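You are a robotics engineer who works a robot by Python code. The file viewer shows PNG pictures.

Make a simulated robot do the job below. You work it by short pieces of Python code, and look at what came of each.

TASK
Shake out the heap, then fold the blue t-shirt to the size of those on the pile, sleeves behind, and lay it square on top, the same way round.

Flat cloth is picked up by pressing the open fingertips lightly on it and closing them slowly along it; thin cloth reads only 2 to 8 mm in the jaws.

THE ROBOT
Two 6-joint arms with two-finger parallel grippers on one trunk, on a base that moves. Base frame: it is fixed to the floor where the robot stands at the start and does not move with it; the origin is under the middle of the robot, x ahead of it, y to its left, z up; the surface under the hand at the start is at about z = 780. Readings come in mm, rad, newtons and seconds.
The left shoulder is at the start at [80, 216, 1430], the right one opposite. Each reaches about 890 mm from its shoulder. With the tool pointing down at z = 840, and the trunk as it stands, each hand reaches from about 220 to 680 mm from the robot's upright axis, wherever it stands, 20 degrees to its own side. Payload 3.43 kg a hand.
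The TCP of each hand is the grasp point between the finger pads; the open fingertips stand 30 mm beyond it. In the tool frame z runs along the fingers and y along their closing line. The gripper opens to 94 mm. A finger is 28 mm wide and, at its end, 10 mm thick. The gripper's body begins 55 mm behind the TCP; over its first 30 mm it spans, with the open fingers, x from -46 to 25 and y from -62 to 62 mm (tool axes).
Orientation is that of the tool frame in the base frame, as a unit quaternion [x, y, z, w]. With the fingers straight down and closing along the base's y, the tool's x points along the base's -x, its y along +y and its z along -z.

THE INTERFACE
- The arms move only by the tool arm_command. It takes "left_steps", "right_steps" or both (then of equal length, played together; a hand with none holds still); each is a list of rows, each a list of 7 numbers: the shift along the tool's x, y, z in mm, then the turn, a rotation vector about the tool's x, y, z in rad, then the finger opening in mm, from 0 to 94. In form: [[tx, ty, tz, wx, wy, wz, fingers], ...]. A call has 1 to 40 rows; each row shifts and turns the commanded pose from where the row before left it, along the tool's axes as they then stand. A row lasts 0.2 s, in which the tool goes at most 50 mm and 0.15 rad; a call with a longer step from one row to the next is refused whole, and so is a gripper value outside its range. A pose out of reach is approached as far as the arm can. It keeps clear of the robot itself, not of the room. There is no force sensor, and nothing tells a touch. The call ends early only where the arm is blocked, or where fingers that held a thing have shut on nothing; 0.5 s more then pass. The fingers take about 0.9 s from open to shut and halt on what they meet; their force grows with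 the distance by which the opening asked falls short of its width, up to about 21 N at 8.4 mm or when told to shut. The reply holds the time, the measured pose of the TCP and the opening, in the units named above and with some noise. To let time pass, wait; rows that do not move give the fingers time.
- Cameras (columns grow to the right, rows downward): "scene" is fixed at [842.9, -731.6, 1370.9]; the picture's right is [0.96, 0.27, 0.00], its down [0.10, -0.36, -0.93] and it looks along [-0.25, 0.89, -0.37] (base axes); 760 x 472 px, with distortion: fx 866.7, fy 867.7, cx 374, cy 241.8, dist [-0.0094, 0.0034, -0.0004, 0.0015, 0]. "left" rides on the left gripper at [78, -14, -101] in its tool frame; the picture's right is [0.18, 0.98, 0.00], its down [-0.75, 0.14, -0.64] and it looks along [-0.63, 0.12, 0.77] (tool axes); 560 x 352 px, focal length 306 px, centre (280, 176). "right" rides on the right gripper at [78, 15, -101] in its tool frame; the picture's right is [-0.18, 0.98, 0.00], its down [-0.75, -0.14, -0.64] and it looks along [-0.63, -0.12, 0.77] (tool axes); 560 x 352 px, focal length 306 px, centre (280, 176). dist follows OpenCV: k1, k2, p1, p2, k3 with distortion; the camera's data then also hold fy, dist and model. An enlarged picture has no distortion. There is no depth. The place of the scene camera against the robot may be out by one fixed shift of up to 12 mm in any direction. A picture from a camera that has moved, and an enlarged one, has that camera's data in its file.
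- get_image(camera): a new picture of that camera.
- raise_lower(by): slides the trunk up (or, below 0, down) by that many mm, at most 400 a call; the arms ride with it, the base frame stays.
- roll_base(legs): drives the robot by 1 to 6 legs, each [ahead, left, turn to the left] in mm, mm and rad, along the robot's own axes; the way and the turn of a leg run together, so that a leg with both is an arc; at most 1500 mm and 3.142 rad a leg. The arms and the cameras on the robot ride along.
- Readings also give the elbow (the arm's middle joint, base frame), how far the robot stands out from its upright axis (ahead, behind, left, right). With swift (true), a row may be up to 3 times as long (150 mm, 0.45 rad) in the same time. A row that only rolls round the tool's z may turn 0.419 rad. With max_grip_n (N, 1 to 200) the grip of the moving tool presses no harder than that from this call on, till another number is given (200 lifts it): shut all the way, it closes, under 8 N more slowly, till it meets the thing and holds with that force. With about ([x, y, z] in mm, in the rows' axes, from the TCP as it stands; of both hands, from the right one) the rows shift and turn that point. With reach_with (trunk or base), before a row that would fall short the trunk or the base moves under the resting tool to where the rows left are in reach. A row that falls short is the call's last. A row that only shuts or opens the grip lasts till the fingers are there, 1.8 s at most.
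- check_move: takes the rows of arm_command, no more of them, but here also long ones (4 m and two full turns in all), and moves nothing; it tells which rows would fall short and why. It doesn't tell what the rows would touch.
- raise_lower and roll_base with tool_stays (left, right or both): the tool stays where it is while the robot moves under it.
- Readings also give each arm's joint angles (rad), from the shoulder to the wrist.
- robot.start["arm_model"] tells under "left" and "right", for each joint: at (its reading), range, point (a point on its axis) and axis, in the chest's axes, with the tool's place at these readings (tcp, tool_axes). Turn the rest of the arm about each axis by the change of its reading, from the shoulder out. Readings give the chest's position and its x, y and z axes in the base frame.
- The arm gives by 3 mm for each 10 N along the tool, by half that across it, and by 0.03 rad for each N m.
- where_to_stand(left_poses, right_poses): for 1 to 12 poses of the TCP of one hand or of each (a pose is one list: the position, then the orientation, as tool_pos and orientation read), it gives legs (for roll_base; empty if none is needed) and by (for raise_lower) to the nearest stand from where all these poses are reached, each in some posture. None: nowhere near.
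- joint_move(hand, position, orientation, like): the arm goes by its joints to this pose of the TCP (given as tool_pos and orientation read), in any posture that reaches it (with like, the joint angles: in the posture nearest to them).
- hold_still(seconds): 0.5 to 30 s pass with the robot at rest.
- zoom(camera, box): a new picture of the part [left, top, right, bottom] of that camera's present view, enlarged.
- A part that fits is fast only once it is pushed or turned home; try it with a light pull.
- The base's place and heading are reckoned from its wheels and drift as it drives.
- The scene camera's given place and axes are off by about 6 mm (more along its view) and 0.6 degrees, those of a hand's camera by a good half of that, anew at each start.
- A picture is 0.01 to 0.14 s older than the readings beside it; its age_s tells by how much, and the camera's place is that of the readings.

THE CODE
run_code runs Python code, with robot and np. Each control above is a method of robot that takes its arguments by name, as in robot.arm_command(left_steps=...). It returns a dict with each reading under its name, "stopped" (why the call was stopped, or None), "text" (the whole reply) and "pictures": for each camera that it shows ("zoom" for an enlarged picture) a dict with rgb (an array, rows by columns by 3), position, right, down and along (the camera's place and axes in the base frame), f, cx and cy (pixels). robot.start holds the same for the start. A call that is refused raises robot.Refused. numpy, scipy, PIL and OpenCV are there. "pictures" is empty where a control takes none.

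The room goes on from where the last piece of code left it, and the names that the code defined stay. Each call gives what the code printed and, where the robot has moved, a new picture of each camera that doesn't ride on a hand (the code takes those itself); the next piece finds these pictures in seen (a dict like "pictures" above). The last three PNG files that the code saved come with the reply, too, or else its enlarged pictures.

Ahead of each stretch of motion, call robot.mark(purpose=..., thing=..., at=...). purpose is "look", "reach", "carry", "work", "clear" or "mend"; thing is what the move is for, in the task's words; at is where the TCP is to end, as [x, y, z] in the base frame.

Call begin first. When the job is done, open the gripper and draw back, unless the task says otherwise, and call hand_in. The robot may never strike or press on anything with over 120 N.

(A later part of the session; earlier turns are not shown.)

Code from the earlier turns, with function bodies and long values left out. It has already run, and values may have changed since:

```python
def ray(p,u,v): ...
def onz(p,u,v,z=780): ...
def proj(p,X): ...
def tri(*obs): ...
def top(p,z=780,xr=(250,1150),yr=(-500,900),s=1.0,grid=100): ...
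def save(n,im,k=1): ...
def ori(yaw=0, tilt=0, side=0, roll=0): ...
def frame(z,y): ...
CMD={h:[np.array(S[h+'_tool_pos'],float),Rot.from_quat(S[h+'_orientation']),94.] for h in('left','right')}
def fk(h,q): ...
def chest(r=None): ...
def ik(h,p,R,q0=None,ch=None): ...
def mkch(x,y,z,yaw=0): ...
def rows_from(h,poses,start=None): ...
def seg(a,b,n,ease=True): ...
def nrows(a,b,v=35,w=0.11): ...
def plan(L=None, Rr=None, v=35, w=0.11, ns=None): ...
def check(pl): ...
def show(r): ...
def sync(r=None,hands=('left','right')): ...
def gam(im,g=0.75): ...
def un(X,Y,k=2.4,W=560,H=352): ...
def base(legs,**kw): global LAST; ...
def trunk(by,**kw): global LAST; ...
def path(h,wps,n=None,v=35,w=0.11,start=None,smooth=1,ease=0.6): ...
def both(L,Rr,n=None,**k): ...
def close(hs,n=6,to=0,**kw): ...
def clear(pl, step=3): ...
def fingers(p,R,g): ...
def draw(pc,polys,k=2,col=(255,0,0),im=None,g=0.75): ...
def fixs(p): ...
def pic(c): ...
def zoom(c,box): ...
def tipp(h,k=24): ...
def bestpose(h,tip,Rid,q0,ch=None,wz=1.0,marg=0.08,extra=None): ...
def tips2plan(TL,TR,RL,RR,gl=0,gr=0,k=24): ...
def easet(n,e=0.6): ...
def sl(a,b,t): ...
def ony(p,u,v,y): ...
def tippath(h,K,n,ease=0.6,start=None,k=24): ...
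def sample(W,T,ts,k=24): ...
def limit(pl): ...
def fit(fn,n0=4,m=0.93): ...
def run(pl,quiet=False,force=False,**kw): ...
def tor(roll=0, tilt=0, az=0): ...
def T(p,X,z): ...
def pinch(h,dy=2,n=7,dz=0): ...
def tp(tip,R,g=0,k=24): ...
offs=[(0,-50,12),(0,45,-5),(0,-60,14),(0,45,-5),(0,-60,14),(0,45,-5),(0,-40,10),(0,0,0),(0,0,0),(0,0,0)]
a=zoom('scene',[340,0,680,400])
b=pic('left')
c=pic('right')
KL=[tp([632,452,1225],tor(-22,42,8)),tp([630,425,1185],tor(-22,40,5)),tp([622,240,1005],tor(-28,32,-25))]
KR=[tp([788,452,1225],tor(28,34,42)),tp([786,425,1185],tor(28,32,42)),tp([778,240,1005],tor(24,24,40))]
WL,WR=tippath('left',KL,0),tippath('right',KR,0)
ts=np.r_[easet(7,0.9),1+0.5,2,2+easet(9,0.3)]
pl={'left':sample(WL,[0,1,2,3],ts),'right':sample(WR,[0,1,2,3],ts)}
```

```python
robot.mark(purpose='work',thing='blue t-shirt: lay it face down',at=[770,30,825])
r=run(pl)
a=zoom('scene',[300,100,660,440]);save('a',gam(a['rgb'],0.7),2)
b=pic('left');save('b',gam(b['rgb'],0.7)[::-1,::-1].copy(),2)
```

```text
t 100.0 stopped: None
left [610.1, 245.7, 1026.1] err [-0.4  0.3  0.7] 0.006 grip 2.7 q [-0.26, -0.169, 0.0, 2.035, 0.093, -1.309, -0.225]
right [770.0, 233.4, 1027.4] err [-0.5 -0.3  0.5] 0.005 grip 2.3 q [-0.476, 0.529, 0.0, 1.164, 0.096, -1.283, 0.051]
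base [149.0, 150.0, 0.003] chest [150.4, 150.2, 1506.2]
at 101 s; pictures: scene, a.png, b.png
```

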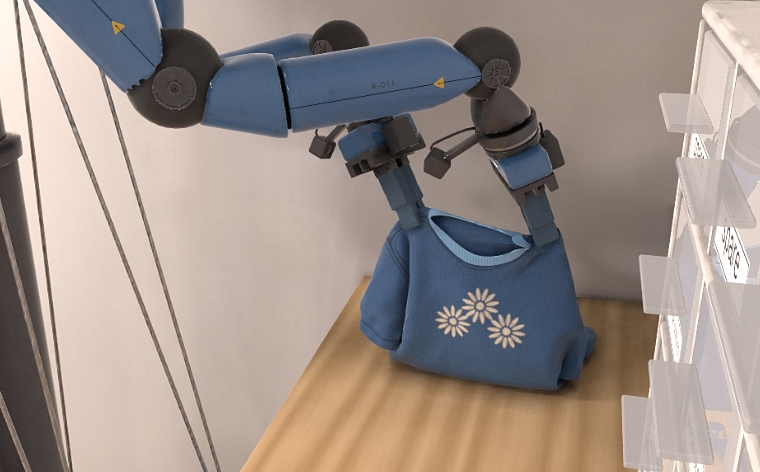

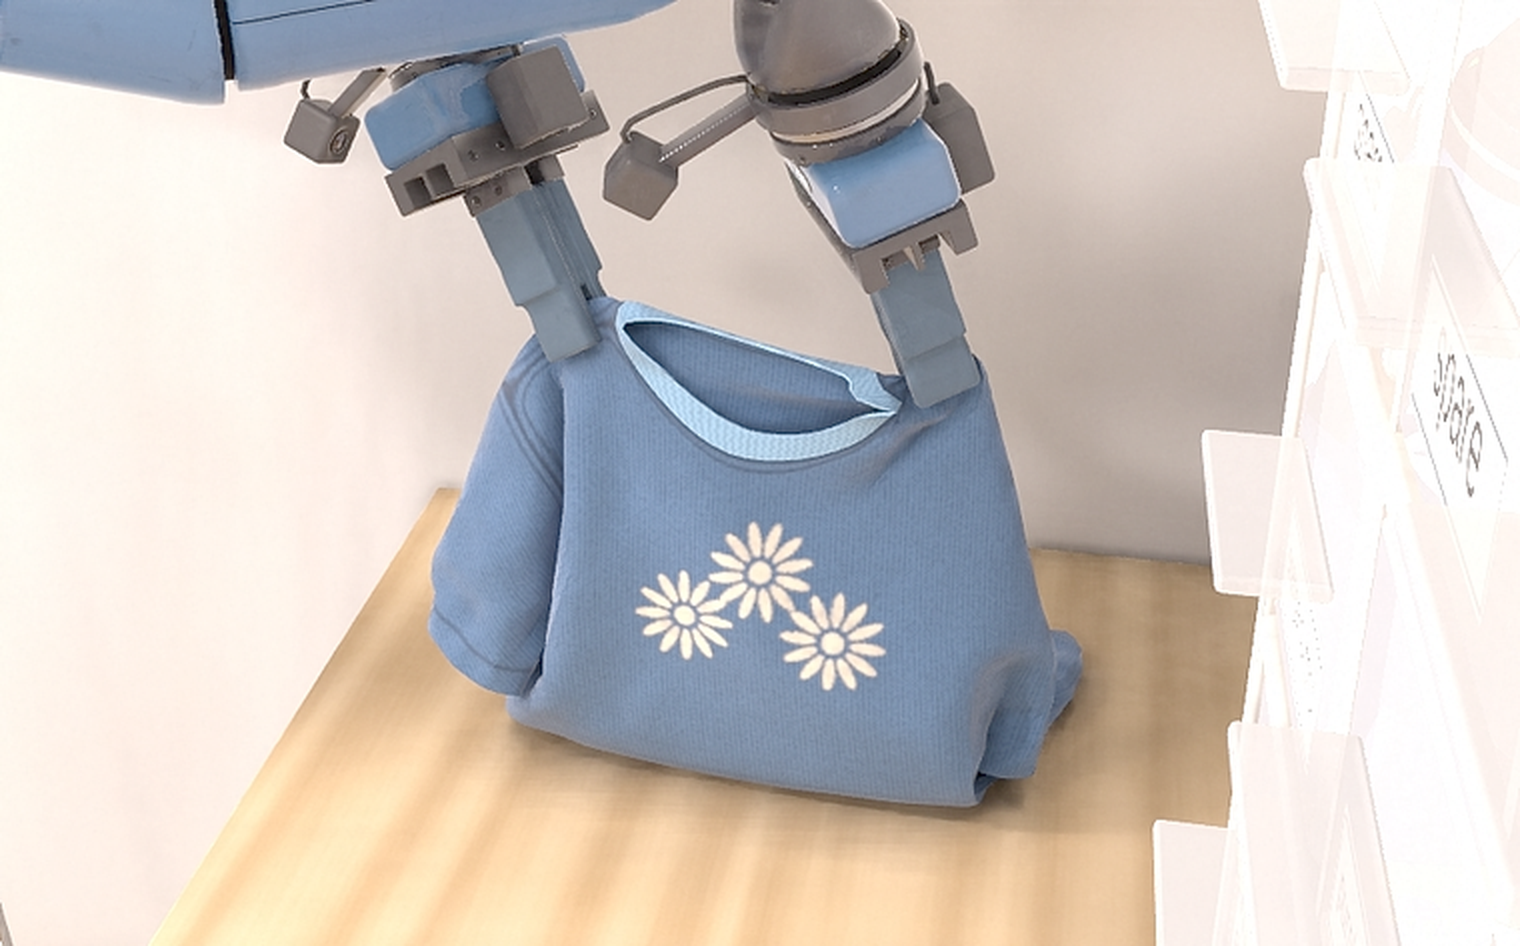

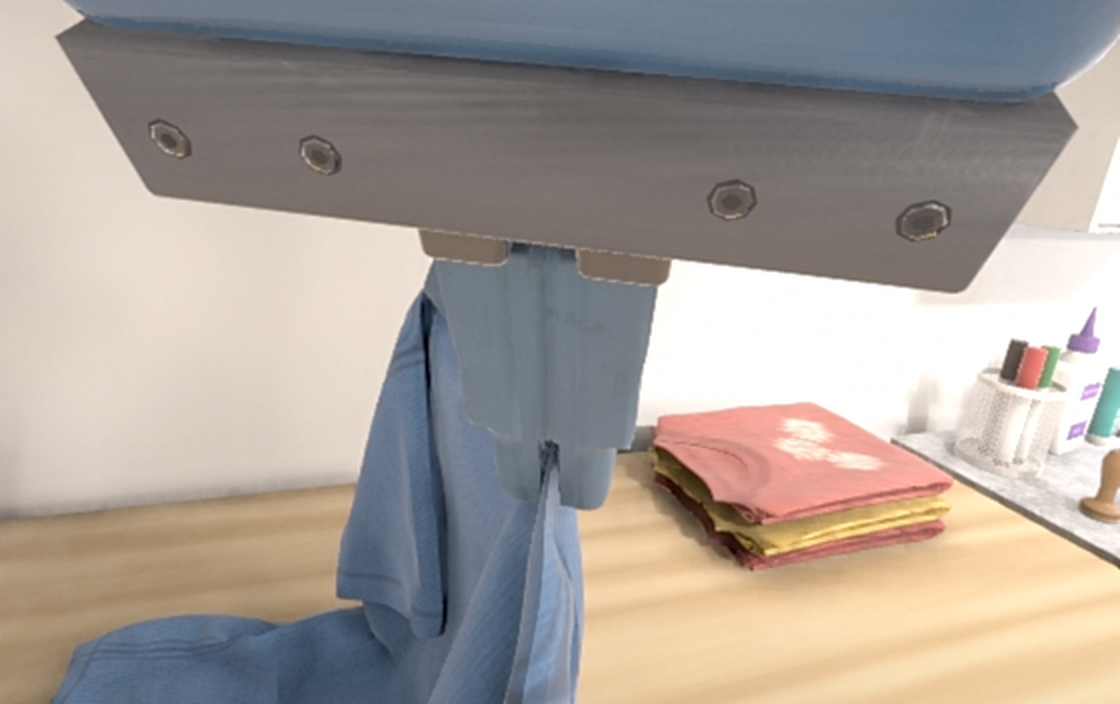

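```python
print([onz(b,*un(75,648,2),zz).round(0) for zz in(785,810)],[onz(a,u/2,v/2,785).round(0) for u,v in[(520,720),(975,803)]])
ch=mkch(150,150,1356)
for h in CMD: print(ik(h,*CMD[h][:2],ch=ch)[:2])
r=trunk(-150,tool_stays='both')
KL=[tp([616,110,900],tor(-22,30,-40)),tp([614,35,835],tor(-15,28,-45)),tp([613,15,803],tor(-12,27,-45))]
KR=[tp([772,110,900],tor(18,20,42)),tp([770,35,835],tor(12,18,45)),tp([769,15,803],tor(10,18,45))]
WL,WR=tippath('left',KL,0),tippath('right',KR,0)
ts=easet(14,0.5)*305;T_=[0,167,267,305]
pl={'left':sample(WL,T_,ts),'right':sample(WR,T_,ts)}
clear(pl,1);print(limit(pl));check(pl)
```

```text
[array([841., 443., 785.]), array([811., 430., 810.])] [array([585., 279., 785.]), array([807., 262., 785.])]
(array([-0.25737427,  0.02495002,  0.        ,  2.35536078,  0.09784778,
       -1.82809831, -0.17948477]), 2.0857871872342319e-13)
(array([-0.47592198,  0.63169151,  0.        ,  1.46871127,  0.09042414,
       -1.69041905,  0.08660903]), 1.2483311890267129e-11)
t 104.4 stopped: None
left [610.4, 245.8, 1026.1] err [0. 0. 0.] 0.0 grip 2.7 q [-0.26, 0.021, 0.0, 2.361, 0.093, -1.824, -0.178]
right [770.4, 233.5, 1028.3] err [0. 0. 0.] 0.0 grip 2.3 q [-0.476, 0.628, 0.0, 1.478, 0.093, -1.693, 0.089]
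base [149.0, 150.0, 0.003] chest [150.6, 150.0, 1356.5]
gap 23 (at 13) xmax 803 ymax 414 zmin(body) 851 ikerr 0.0 0.0 [-0.73  0.16  0.    1.53  0.03 -1.22  0.52] [-0.06  0.38  0.    1.26  0.21 -1.41 -0.12]
0.5569282566871273
14 rows; every row is in reach
at 105 s; pictures: scene
```

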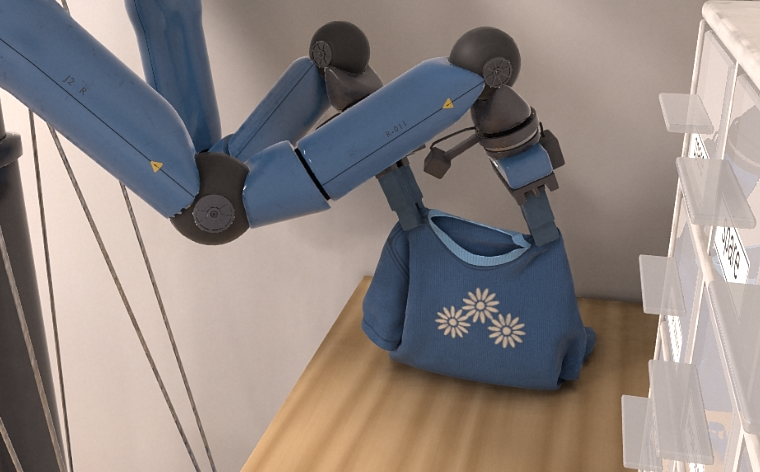

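```python
KL=[tp([616,110,900],tor(-22,30,-45)),tp([613,35,835],tor(-15,29,-52)),tp([612,14,803],tor(-12,28,-55))]
KR=[tp([772,110,900],tor(24,20,42)),tp([769,35,835],tor(24,18,45)),tp([768,14,803],tor(24,18,45))]
WL,WR=tippath('left',KL,0),tippath('right',KR,0)
pl={'left':sample(WL,T_,ts),'right':sample(WR,T_,ts)}
clear(pl,1)
robot.mark(purpose='work',thing='blue t-shirt: lay it face down',at=list(pl['right'][-1][0].round(0)))
r=run(pl)
a=zoom('scene',[290,280,640,472]);save('a',gam(a['rgb'],0.7),2)
save('b',top(a,z=788,xr=(440,940),yr=(-40,520),s=2.2,grid=50))
```

```text
gap 32 (at 13) xmax 803 ymax 414 zmin(body) 847 ikerr 0.0 0.0 [-0.69  0.16  0.    1.53  0.13 -1.22  0.46] [-0.06  0.38  0.    1.26  0.21 -1.41 -0.37]
t 108.2 stopped: None
left [604.9, 22.9, 824.6] err [-0.6 -0.3  0.4] 0.008 grip 2.7 q [-0.689, 0.164, 0.0, 1.525, 0.138, -1.225, 0.463]
right [762.5, 8.0, 826.5] err [-0.3 -0.8  0.7] 0.005 grip 2.5 q [-0.059, 0.38, 0.0, 1.269, 0.208, -1.414, -0.363]
base [149.0, 150.0, 0.003] chest [150.2, 150.0, 1356.5]
at 108 s; pictures: scene, a.png, b.png
```

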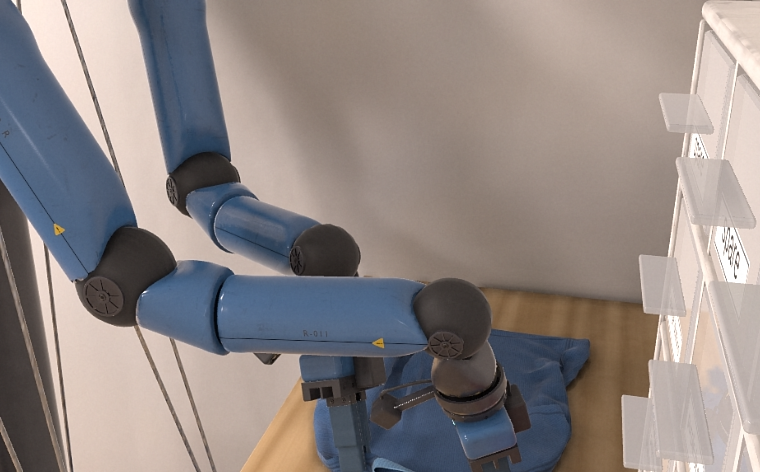

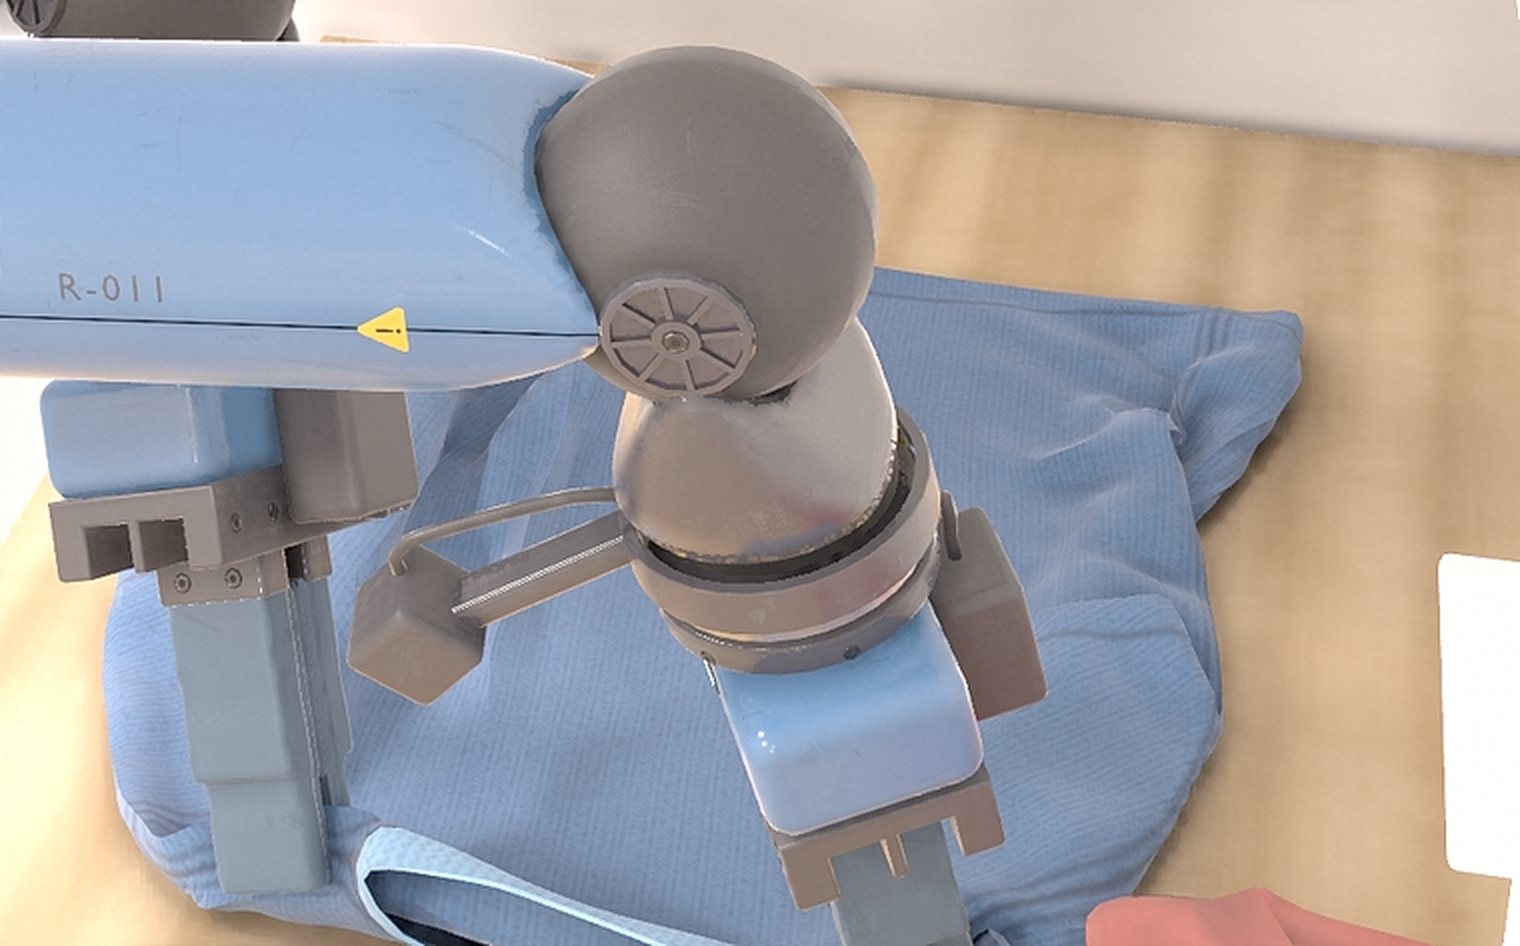

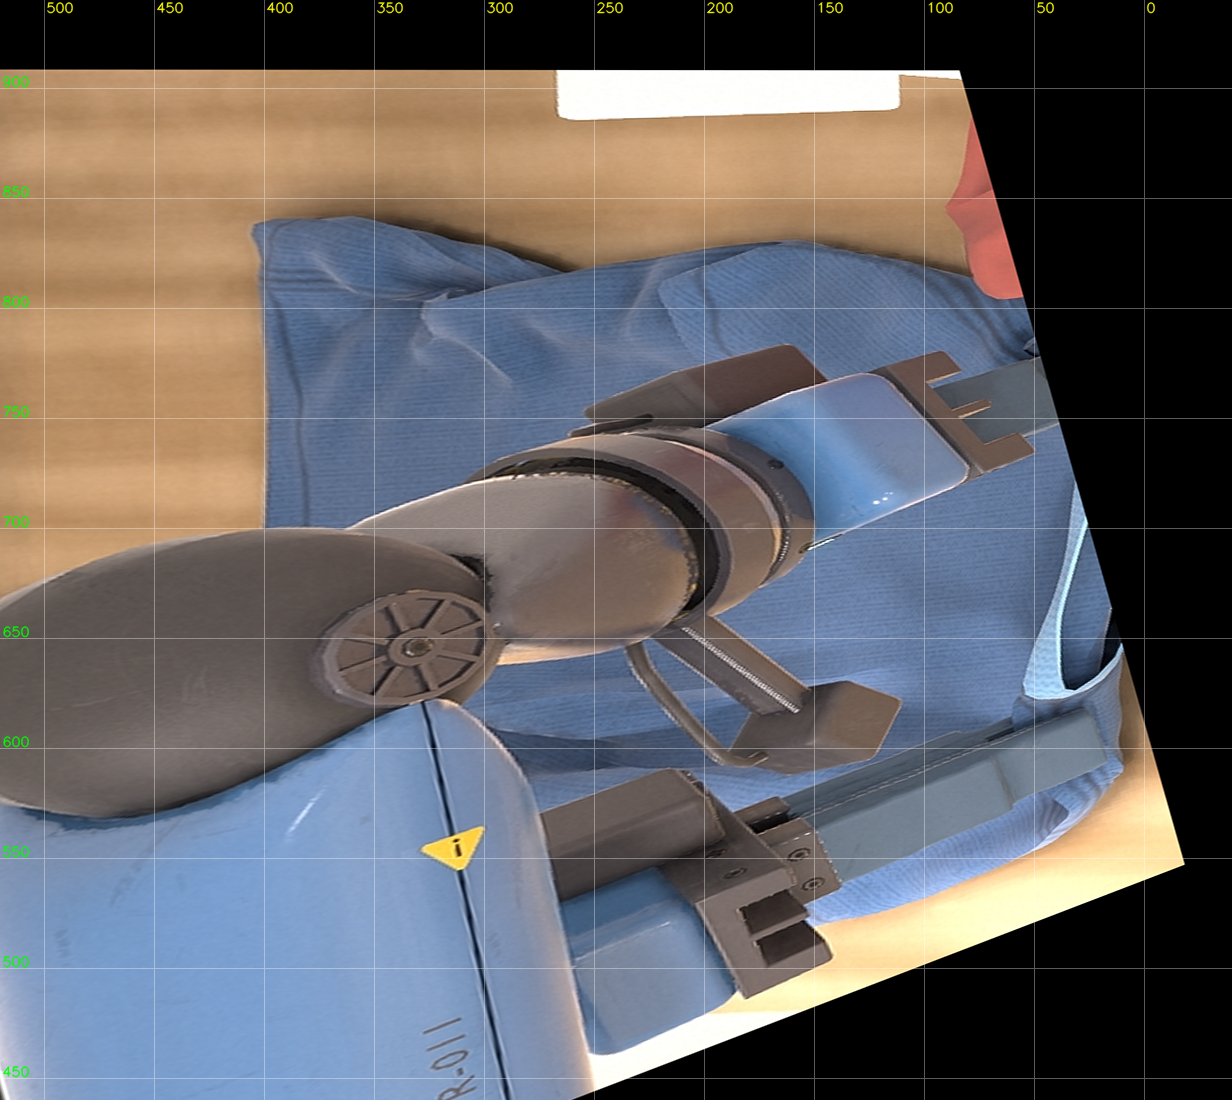

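```python
pL,RL_,_=CMD['left'];pR,RR_,_=CMD['right']
robot.mark(purpose='clear',thing='blue t-shirt',at=[530,-50,950])
r=run({'left':[[pL,RL_,22]],'right':[[pR,RR_,22]]},quiet=True)
L=[(pL+[-8,6,50],RL_,26),([545,200,935],tor(-10,20,-35),44),([545,330,940],tor(-15,16,-15),44)]
Rr=[(pR+[-6,-14,55],RR_,26),([680,-50,935],tor(20,18,35),44),([535,-40,945],tor(35,18,25),44)]
pl=fit(lambda n:both(L,Rr,n=n,ease=0.5),m=0.85);clear(pl,1);r=run(pl)
Q8={c:pic(c) for c in('left','right','scene')}
a=zoom('scene',[280,280,630,472]);save('a',gam(a['rgb'],0.7),2);z8=a
save('b',top(a,z=788,xr=(440,940),yr=(-40,520),s=2.2,grid=50))
save('c',np.hstack([top(Q8[c],z=788,xr=(440,940),yr=(-40,520),s=1.4,grid=50) for c in('left','right')]))
```

```text
gap 32 (at 1) xmax 801 ymax 418 zmin(body) 865 ikerr 0.0 0.0 [-0.08 -0.17  0.    2.32  0.05 -1.88 -0.16] [ 0.   -0.2   0.    2.36  0.14 -1.87 -0.55]
t 112.1 stopped: None
left [543.5, 329.5, 940.7] err [-1.5 -0.5  0.7] 0.005 grip 42.7 q [-0.079, -0.168, 0.0, 2.327, 0.058, -1.887, -0.157]
right [535.1, -40.6, 946.3] err [ 0.1 -0.6  1.3] 0.008 grip 42.5 q [0.003, -0.199, 0.0, 2.365, 0.134, -1.883, -0.559]
base [149.0, 150.0, 0.003] chest [150.1, 150.0, 1356.5]
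at 112 s; pictures: scene, a.png, b.png, c.png
```

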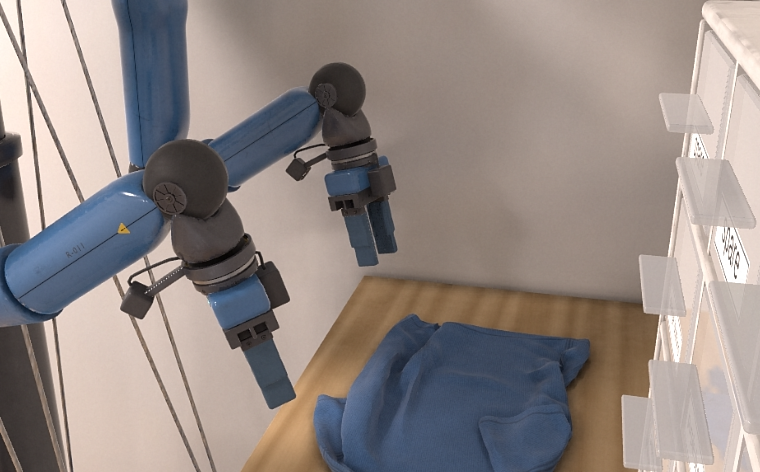

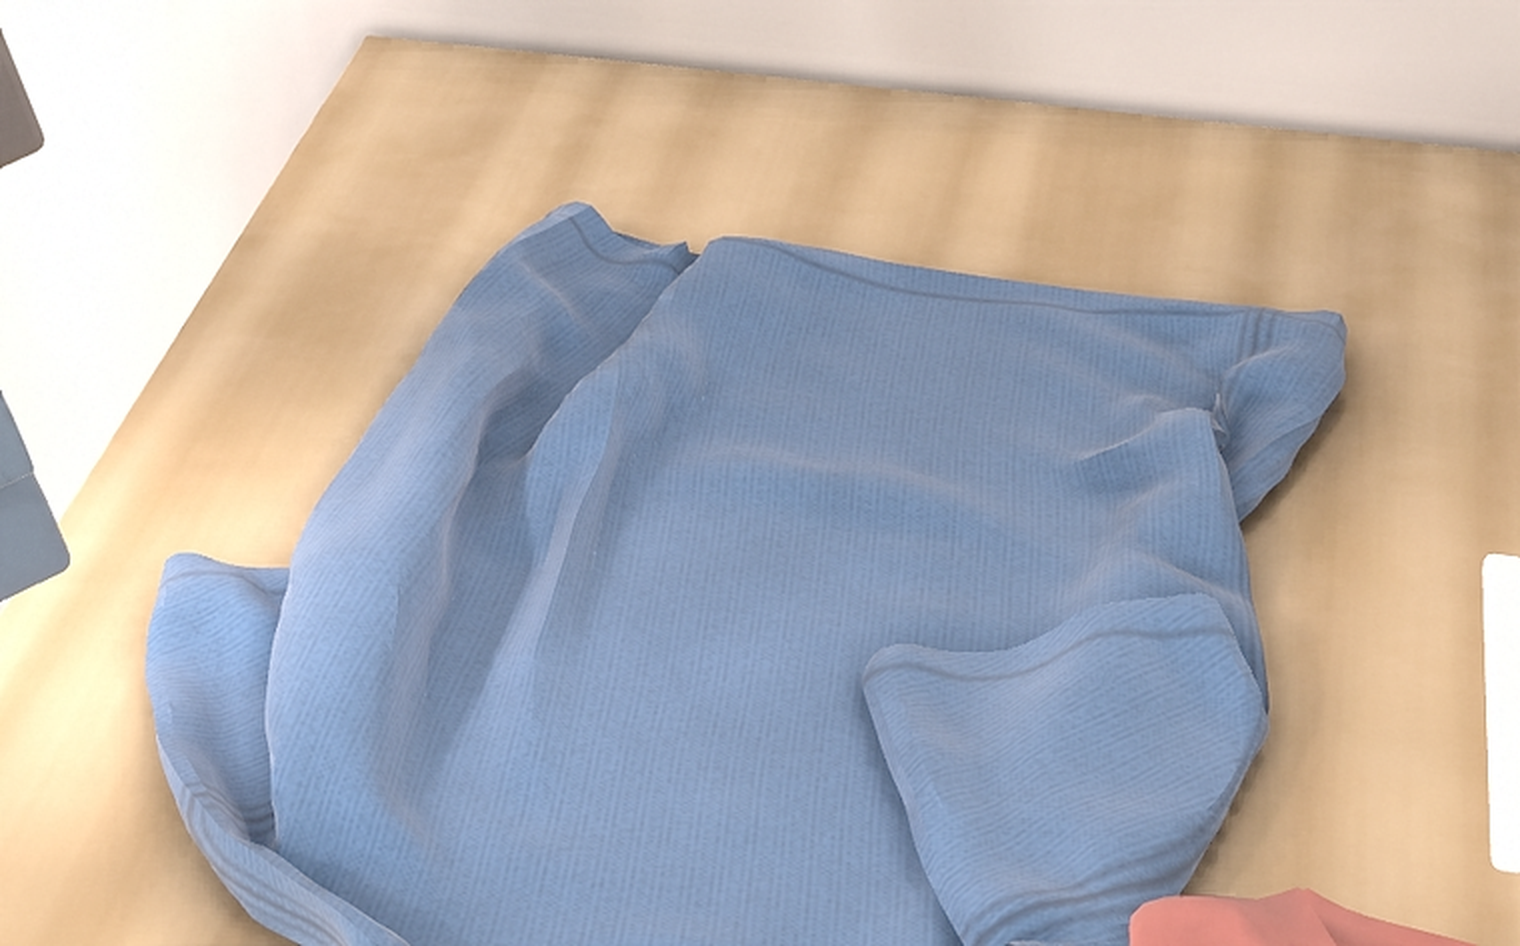

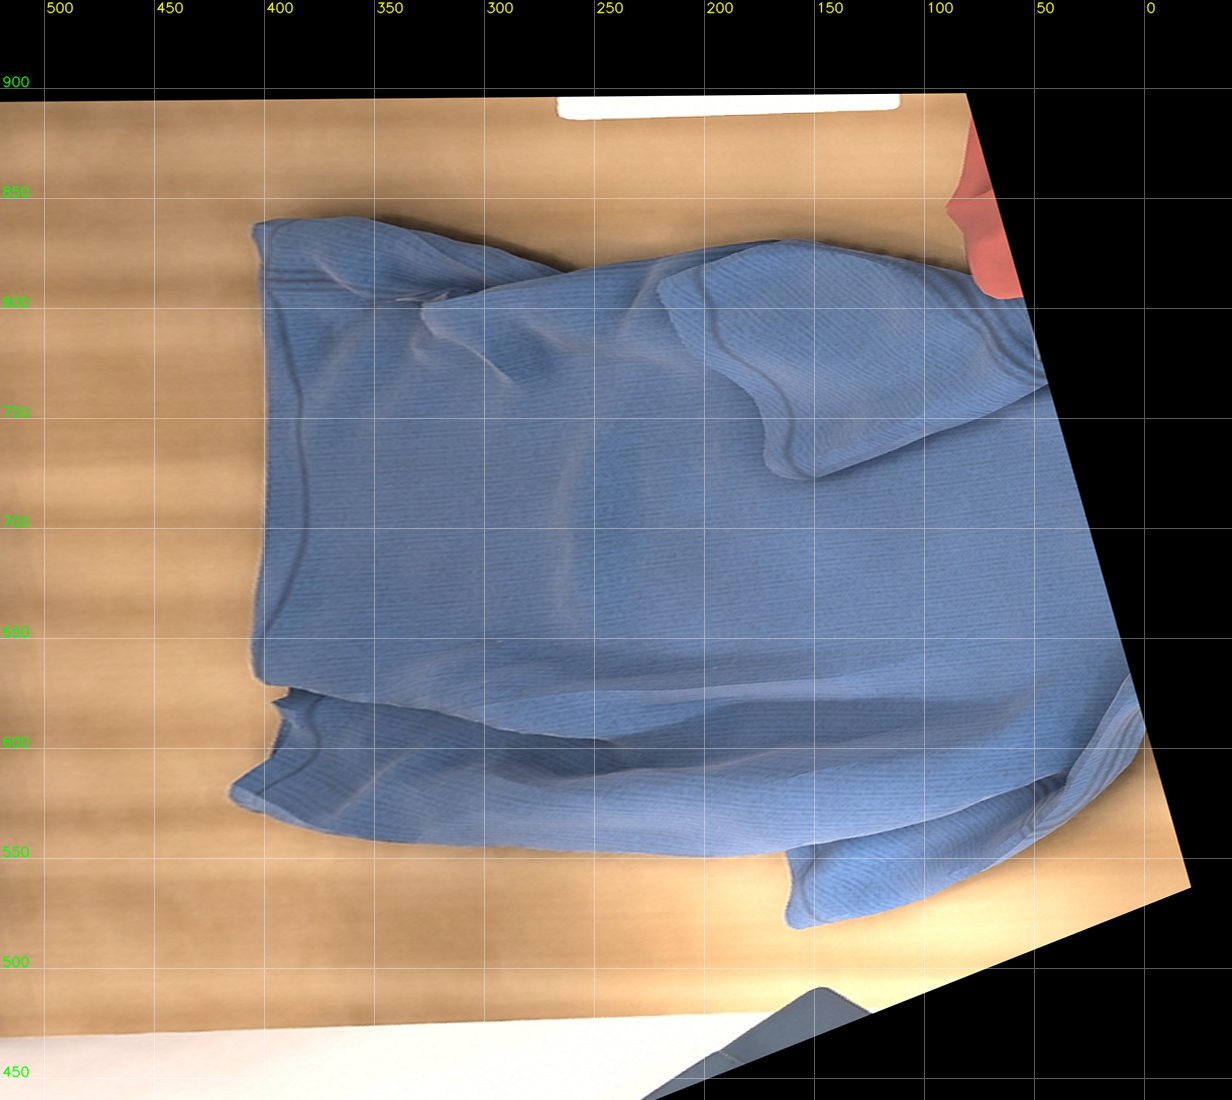

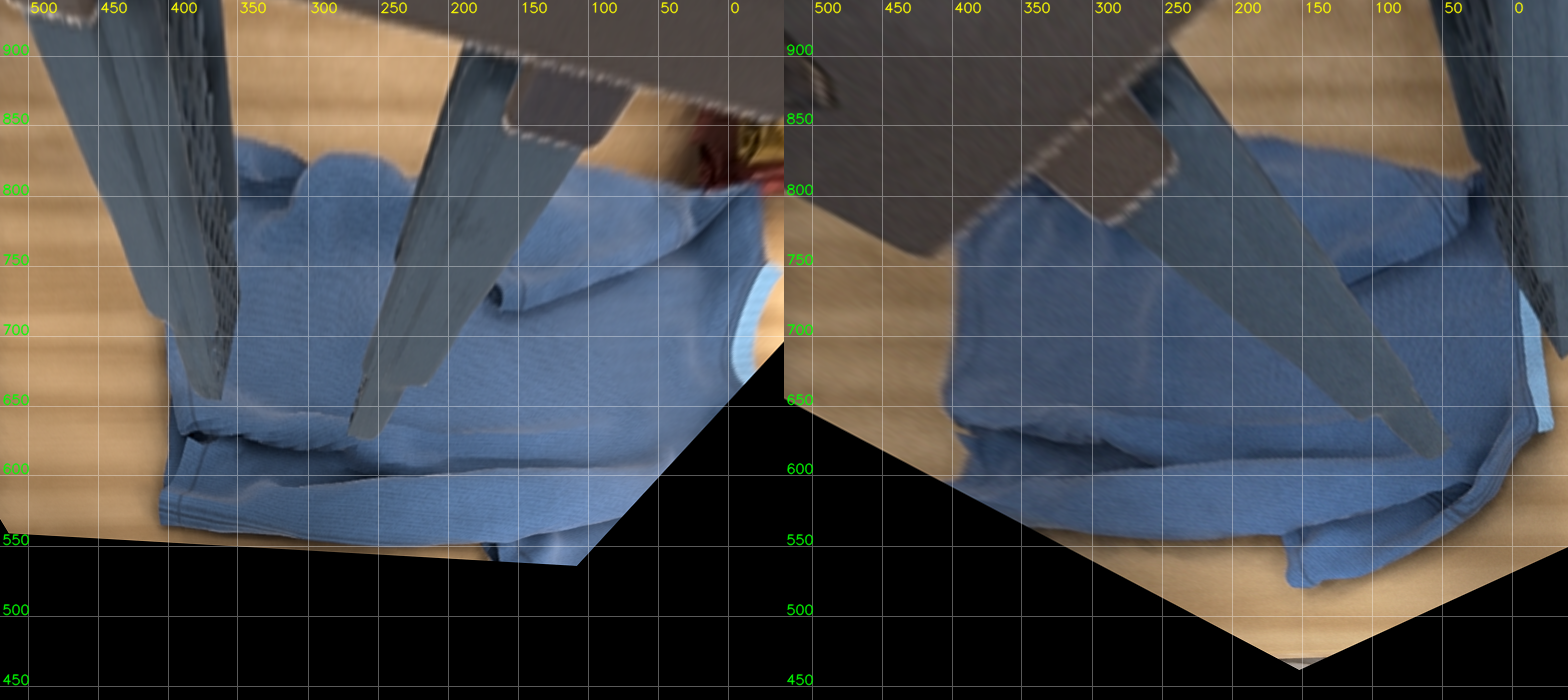

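```python
zA=zoom('left',[270,0,420,130]);save('a',gam(zA['rgb'],0.7)[::-1,::-1].copy(),2.4)
zB=zoom('right',[300,0,560,170]);save('b',gam(zB['rgb'],0.7)[::-1,::-1].copy(),2.4)
zC=zoom('left',[0,0,330,210]);save('c',gam(zC['rgb'],0.7)[::-1,::-1].copy(),2.4)
```

```text
at 112 s; pictures: a.png, b.png, c.png
```

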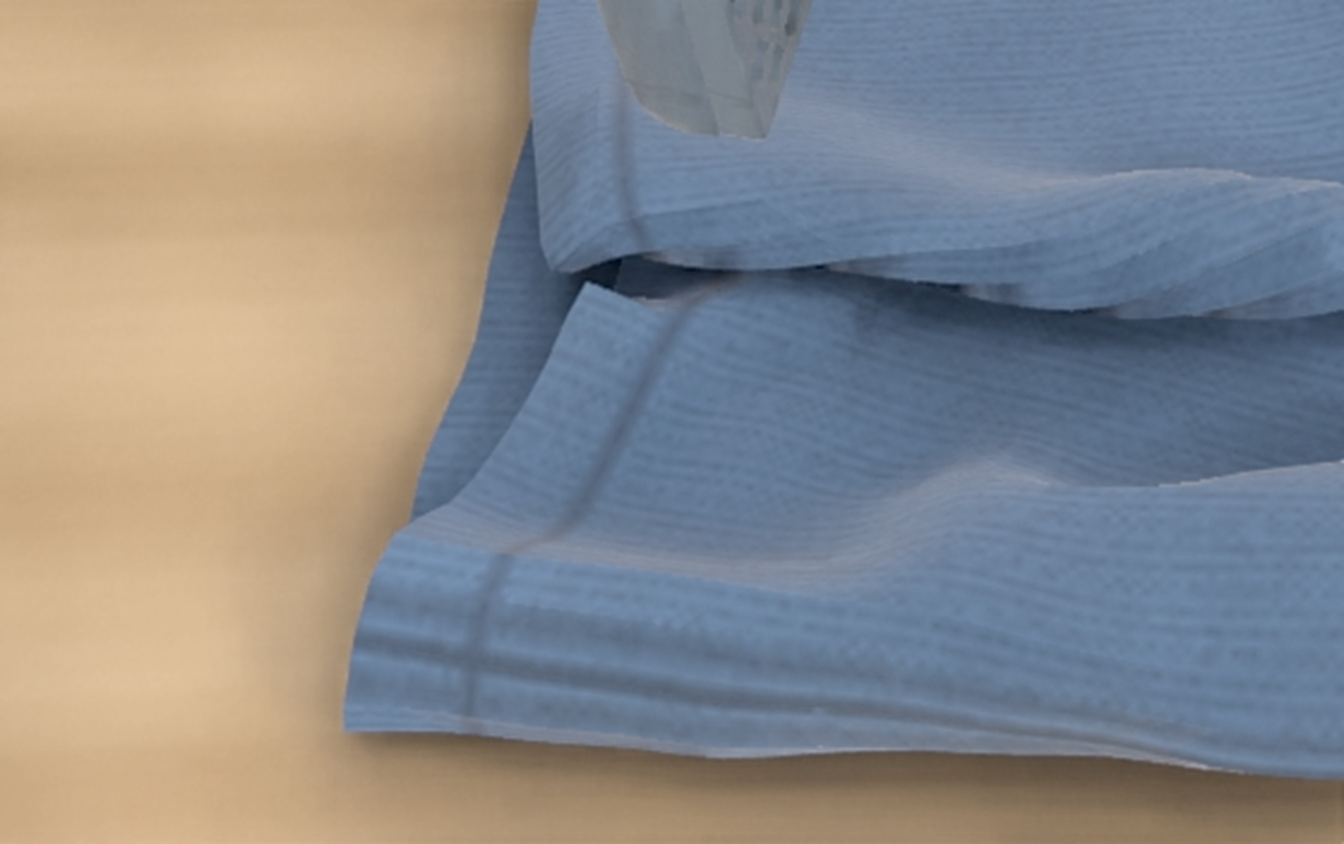

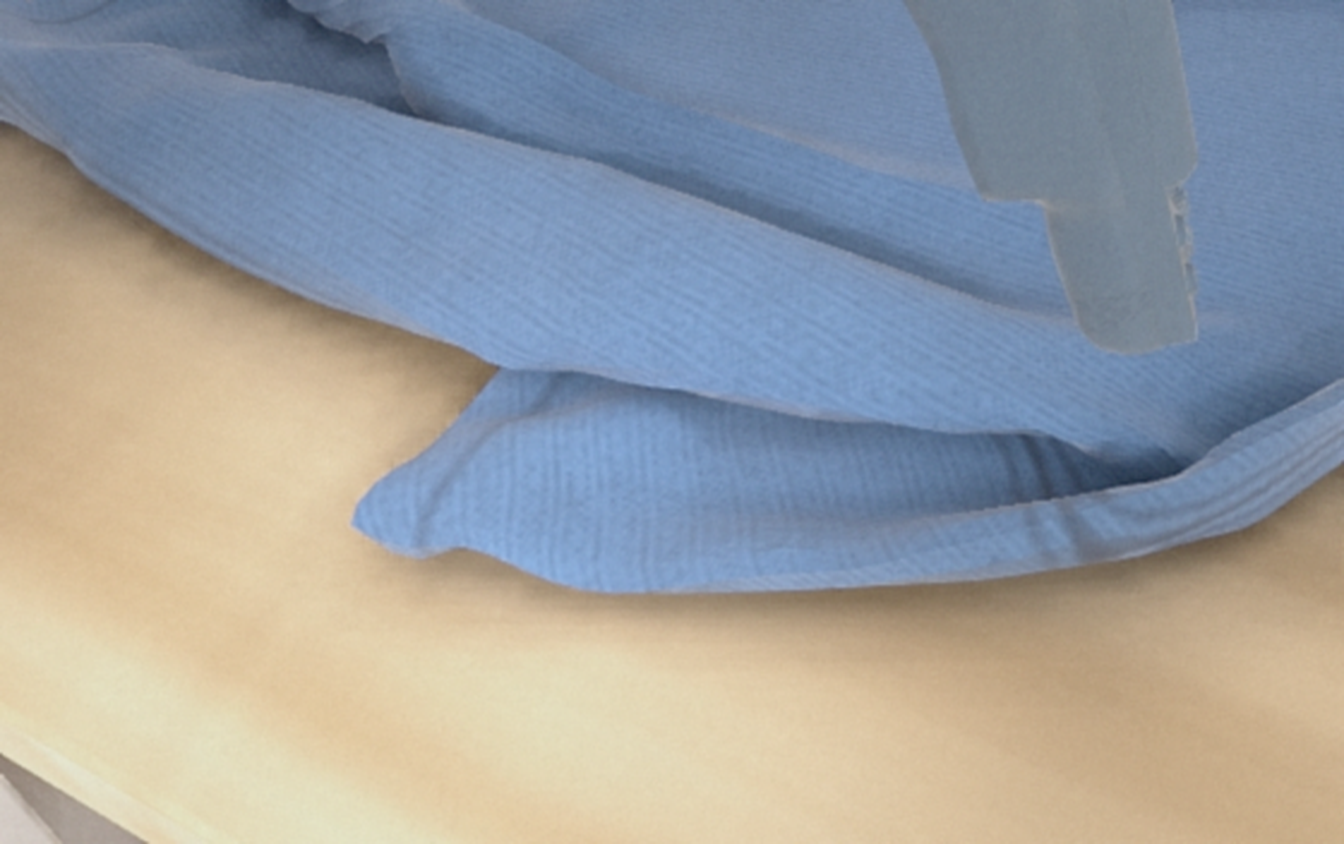

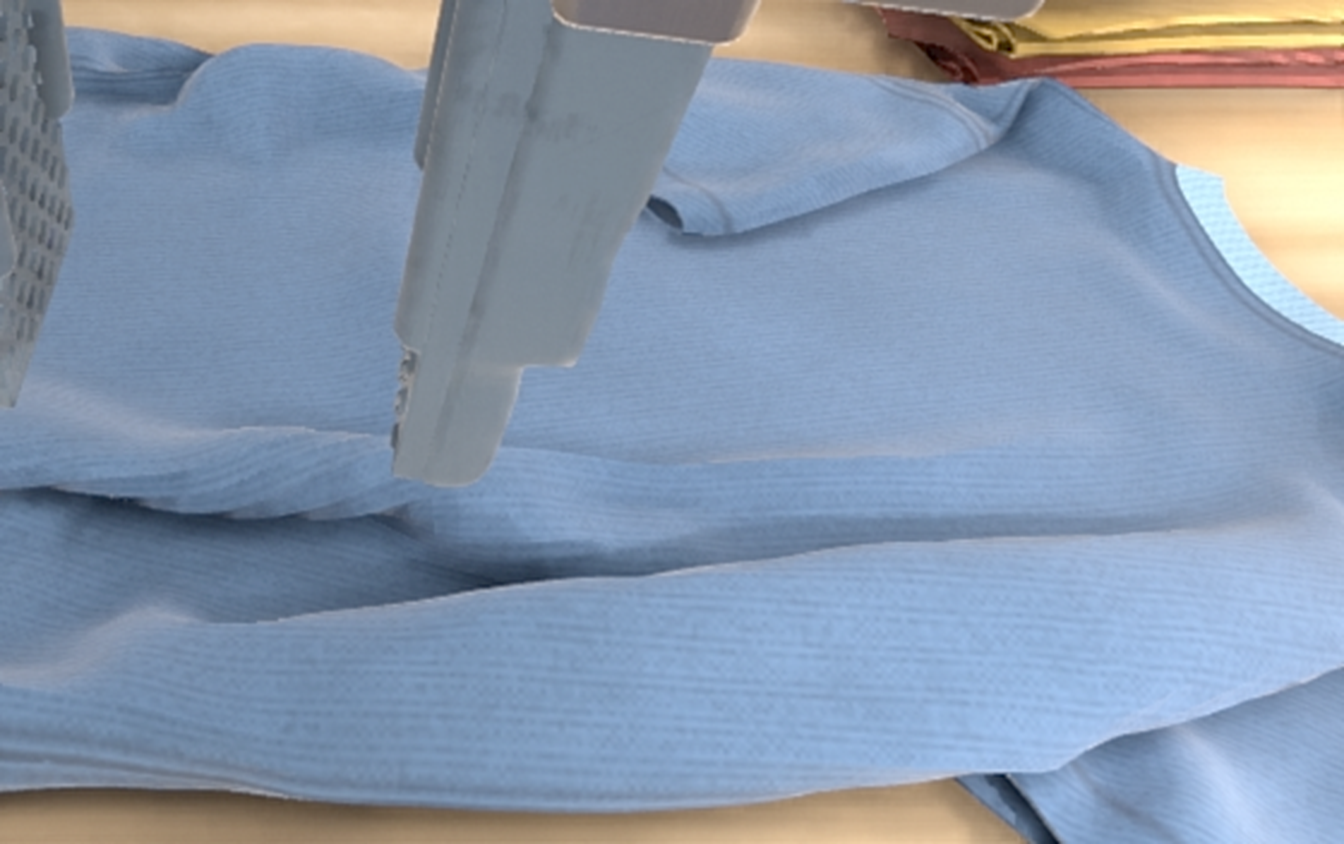

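```python
zD=zoom('scene',[305,305,465,472]);save('a',gam(zD['rgb'],0.7),2)
zE=zoom('scene',[470,320,610,472]);save('b',gam(zE['rgb'],0.7),2)
save('c',gam(Q8['right']['rgb'],0.7)[::-1,::-1].copy(),2.4)
```

```text
at 112 s; pictures: a.png, b.png, c.png
```

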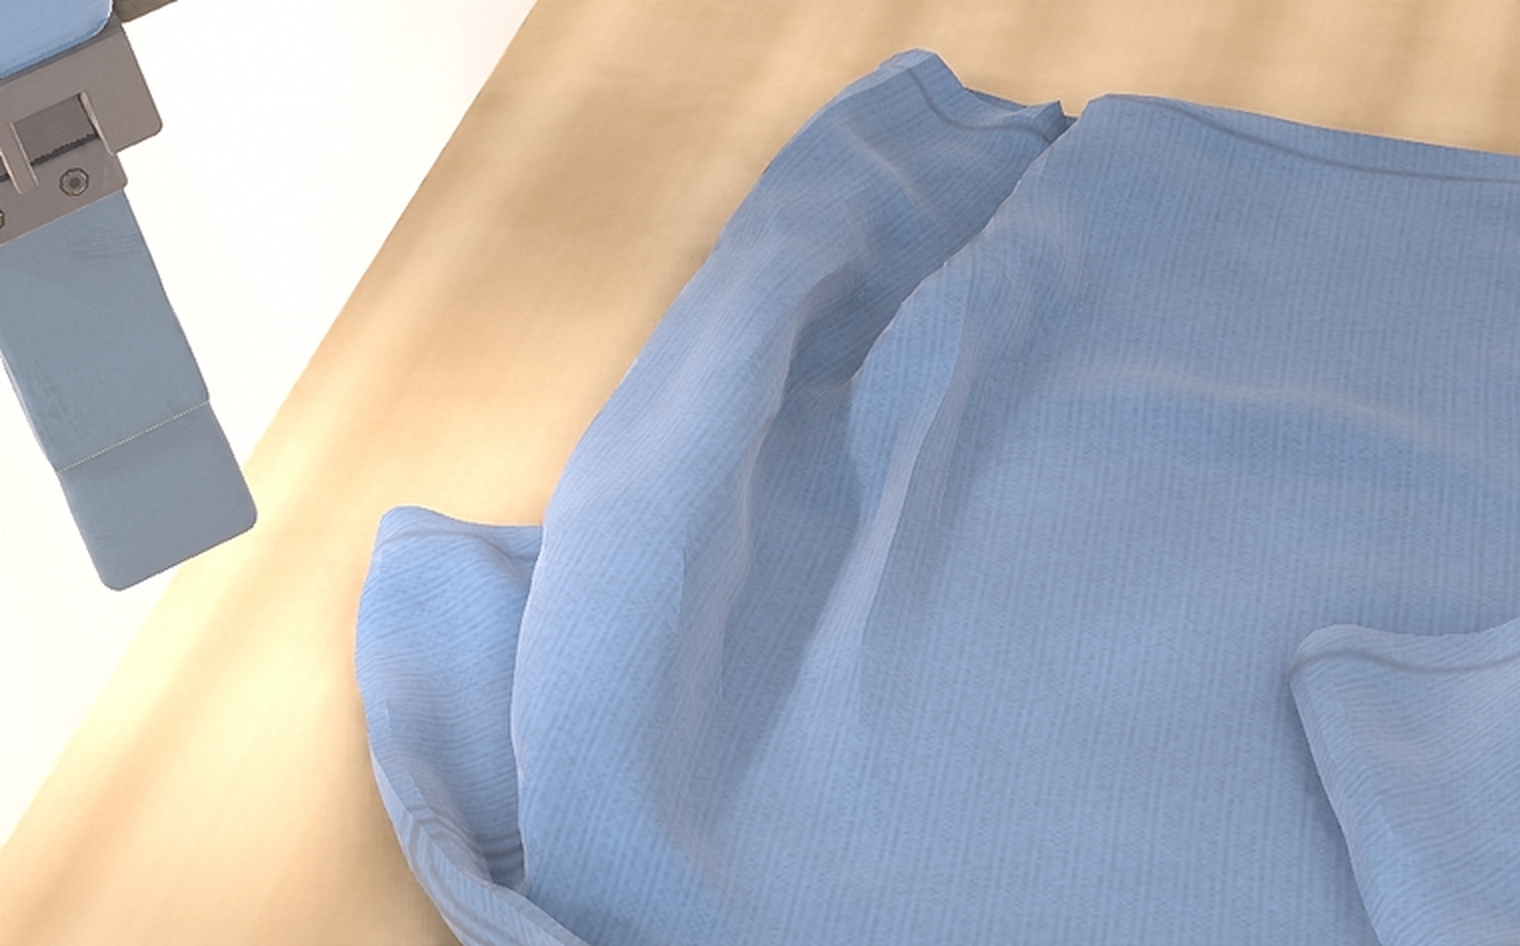

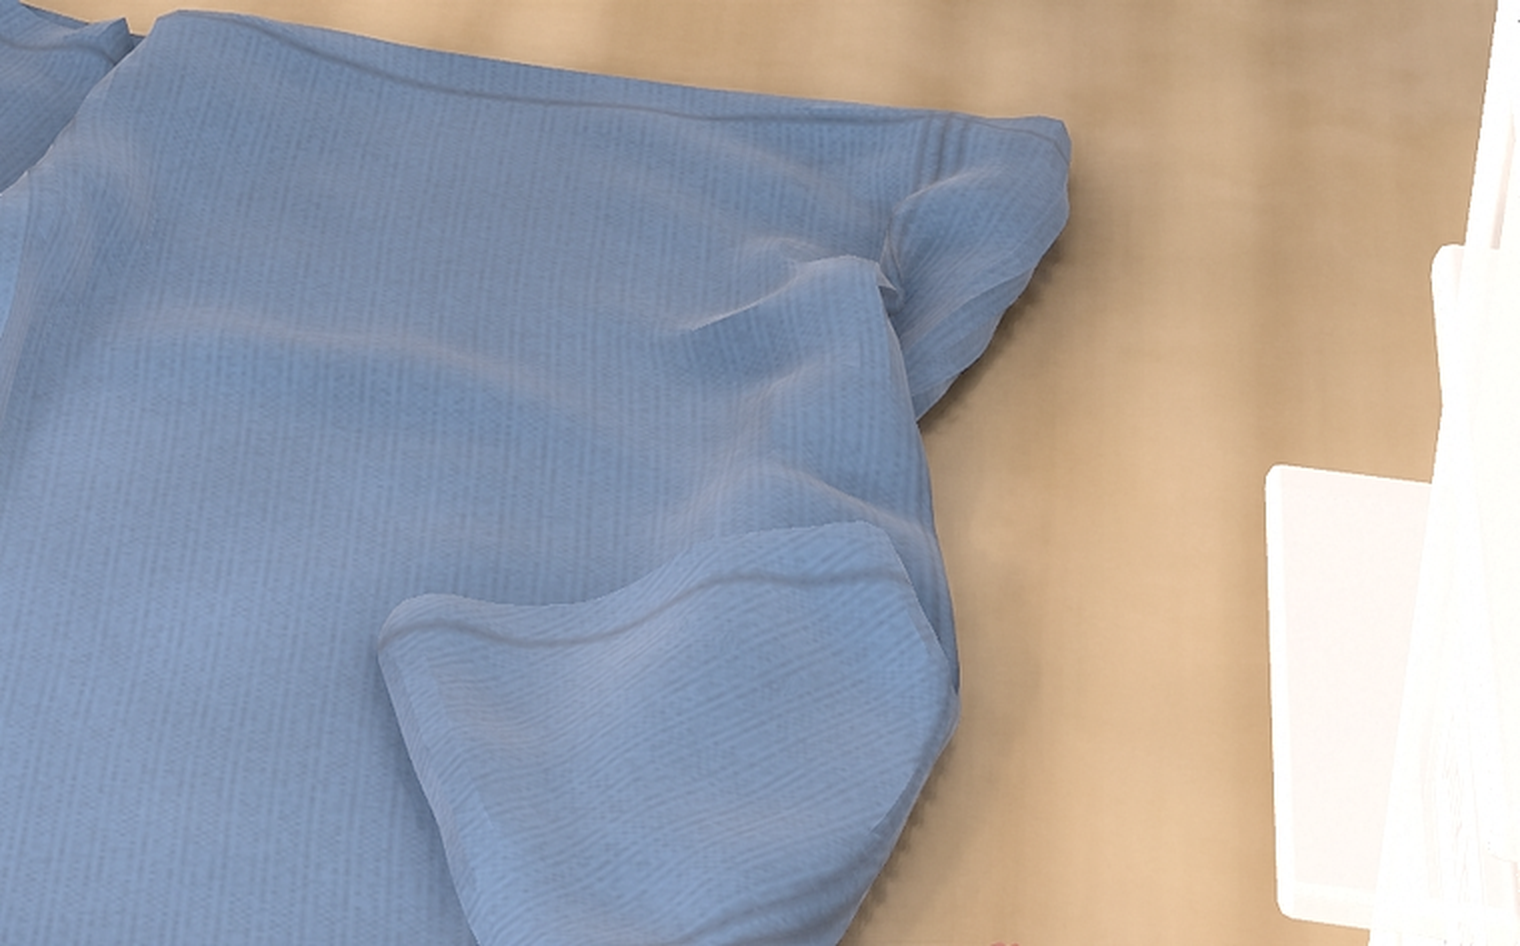

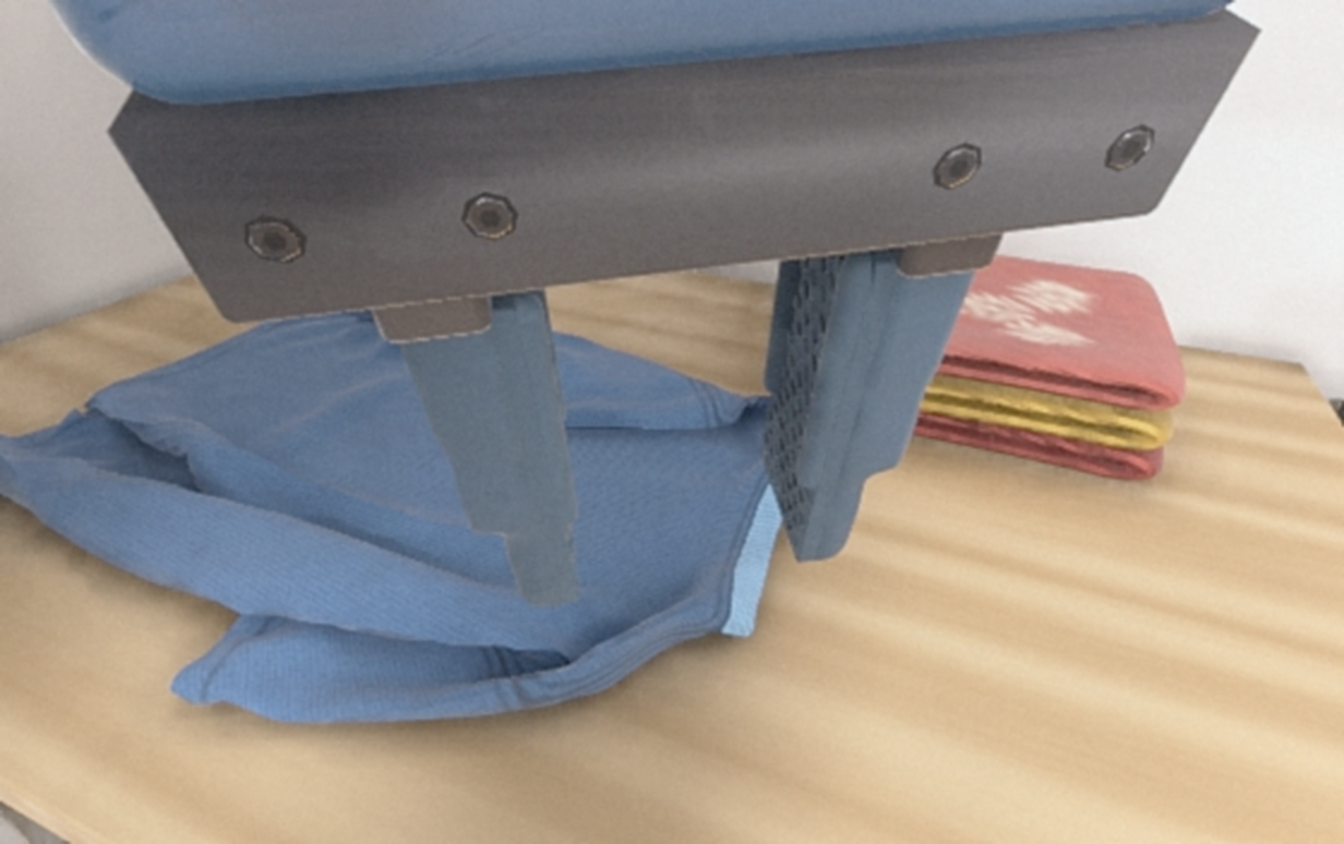

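```python
print('peak',tri((zC,*un(245,45)),(zE,870/2,262/2)),'cufftop',tri((zC,*un(683,232)),(zE,400/2,598/2)))
L=[([790,392,905],tor(-90,8,0),40)];Rr=[([660,60,925],tor(-20,12,20),40),([730,135,890],tor(-69,2,20),40)]
pl=fit(lambda n:both(L,Rr,n=n,ease=0.4),m=0.9);clear(pl,1)
for h,p,R in[('left',[812,372,815],tor(-90)),('left',[858,372,830],tor(-90,18,0)),('right',[735,143,817],tor(-69))]: print(ik(h,p,R)[:2])
robot.mark(purpose='reach',thing='blue t-shirt, far side and sleeve',at=[812,372,815])
r=run(pl)
Q9={c:pic(c) for c in('left','right')}
zA=zoom('left',[180,0,400,190]);save('a',gam(zA['rgb'],0.7)[::-1,::-1].copy(),2.4)
save('b',top(Q9['left'],z=790,xr=(720,880),yr=(230,450),s=5,grid=25))
save('c',top(Q9['right'],z=793,xr=(640,860),yr=(-40,200),s=5,grid=25))
```

```text
peak (array([802.37327366, 291.92679953, 806.09382886]), [1.2187025400714278, 1.2187025400715121]) cufftop (array([722.81163817, 164.08947822, 788.73297107]), [2.801173297992007, 2.8011732979919537])
gap 105 (at 16) xmax 848 ymax 501 zmin(body) 929 ikerr 0.0 0.0 [ 0.05  0.53  0.    1.3   0.01 -1.69 -1.62] [-0.38  0.53  0.    1.26 -0.   -1.76  1.59]
(array([ 1.11614964e-02,  7.73747675e-01,  0.00000000e+00,  5.83248188e-01,
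        6.34334325e-07, -1.35740191e+00, -1.58178741e+00]), 1.3540860016578877e-12)
(array([ 0.01149932,  0.6652487 ,  0.        ,  0.80198291,  0.00384475,
       -1.15350025, -1.58313737]), 4.134151529371426e-12)
(array([-3.91894130e-01,  5.86345360e-01,  0.00000000e+00,  9.32325063e-01,
        1.28438262e-04, -1.51894203e+00,  1.59602295e+00]), 4.551018654802982e-13)
t 116.0 stopped: None
left [789.2, 392.0, 904.8] err [-0.8  0.  -0.2] 0.005 grip 39.6 q [0.051, 0.531, 0.0, 1.3, 0.009, -1.695, -1.621]
right [729.9, 135.2, 889.7] err [-0.1  0.2 -0.3] 0.007 grip 39.4 q [-0.386, 0.525, 0.0, 1.267, -0.007, -1.758, 1.583]
base [149.1, 150.0, 0.003] chest [150.6, 150.1, 1356.5]
at 116 s; pictures: scene, a.png, b.png, c.png
```

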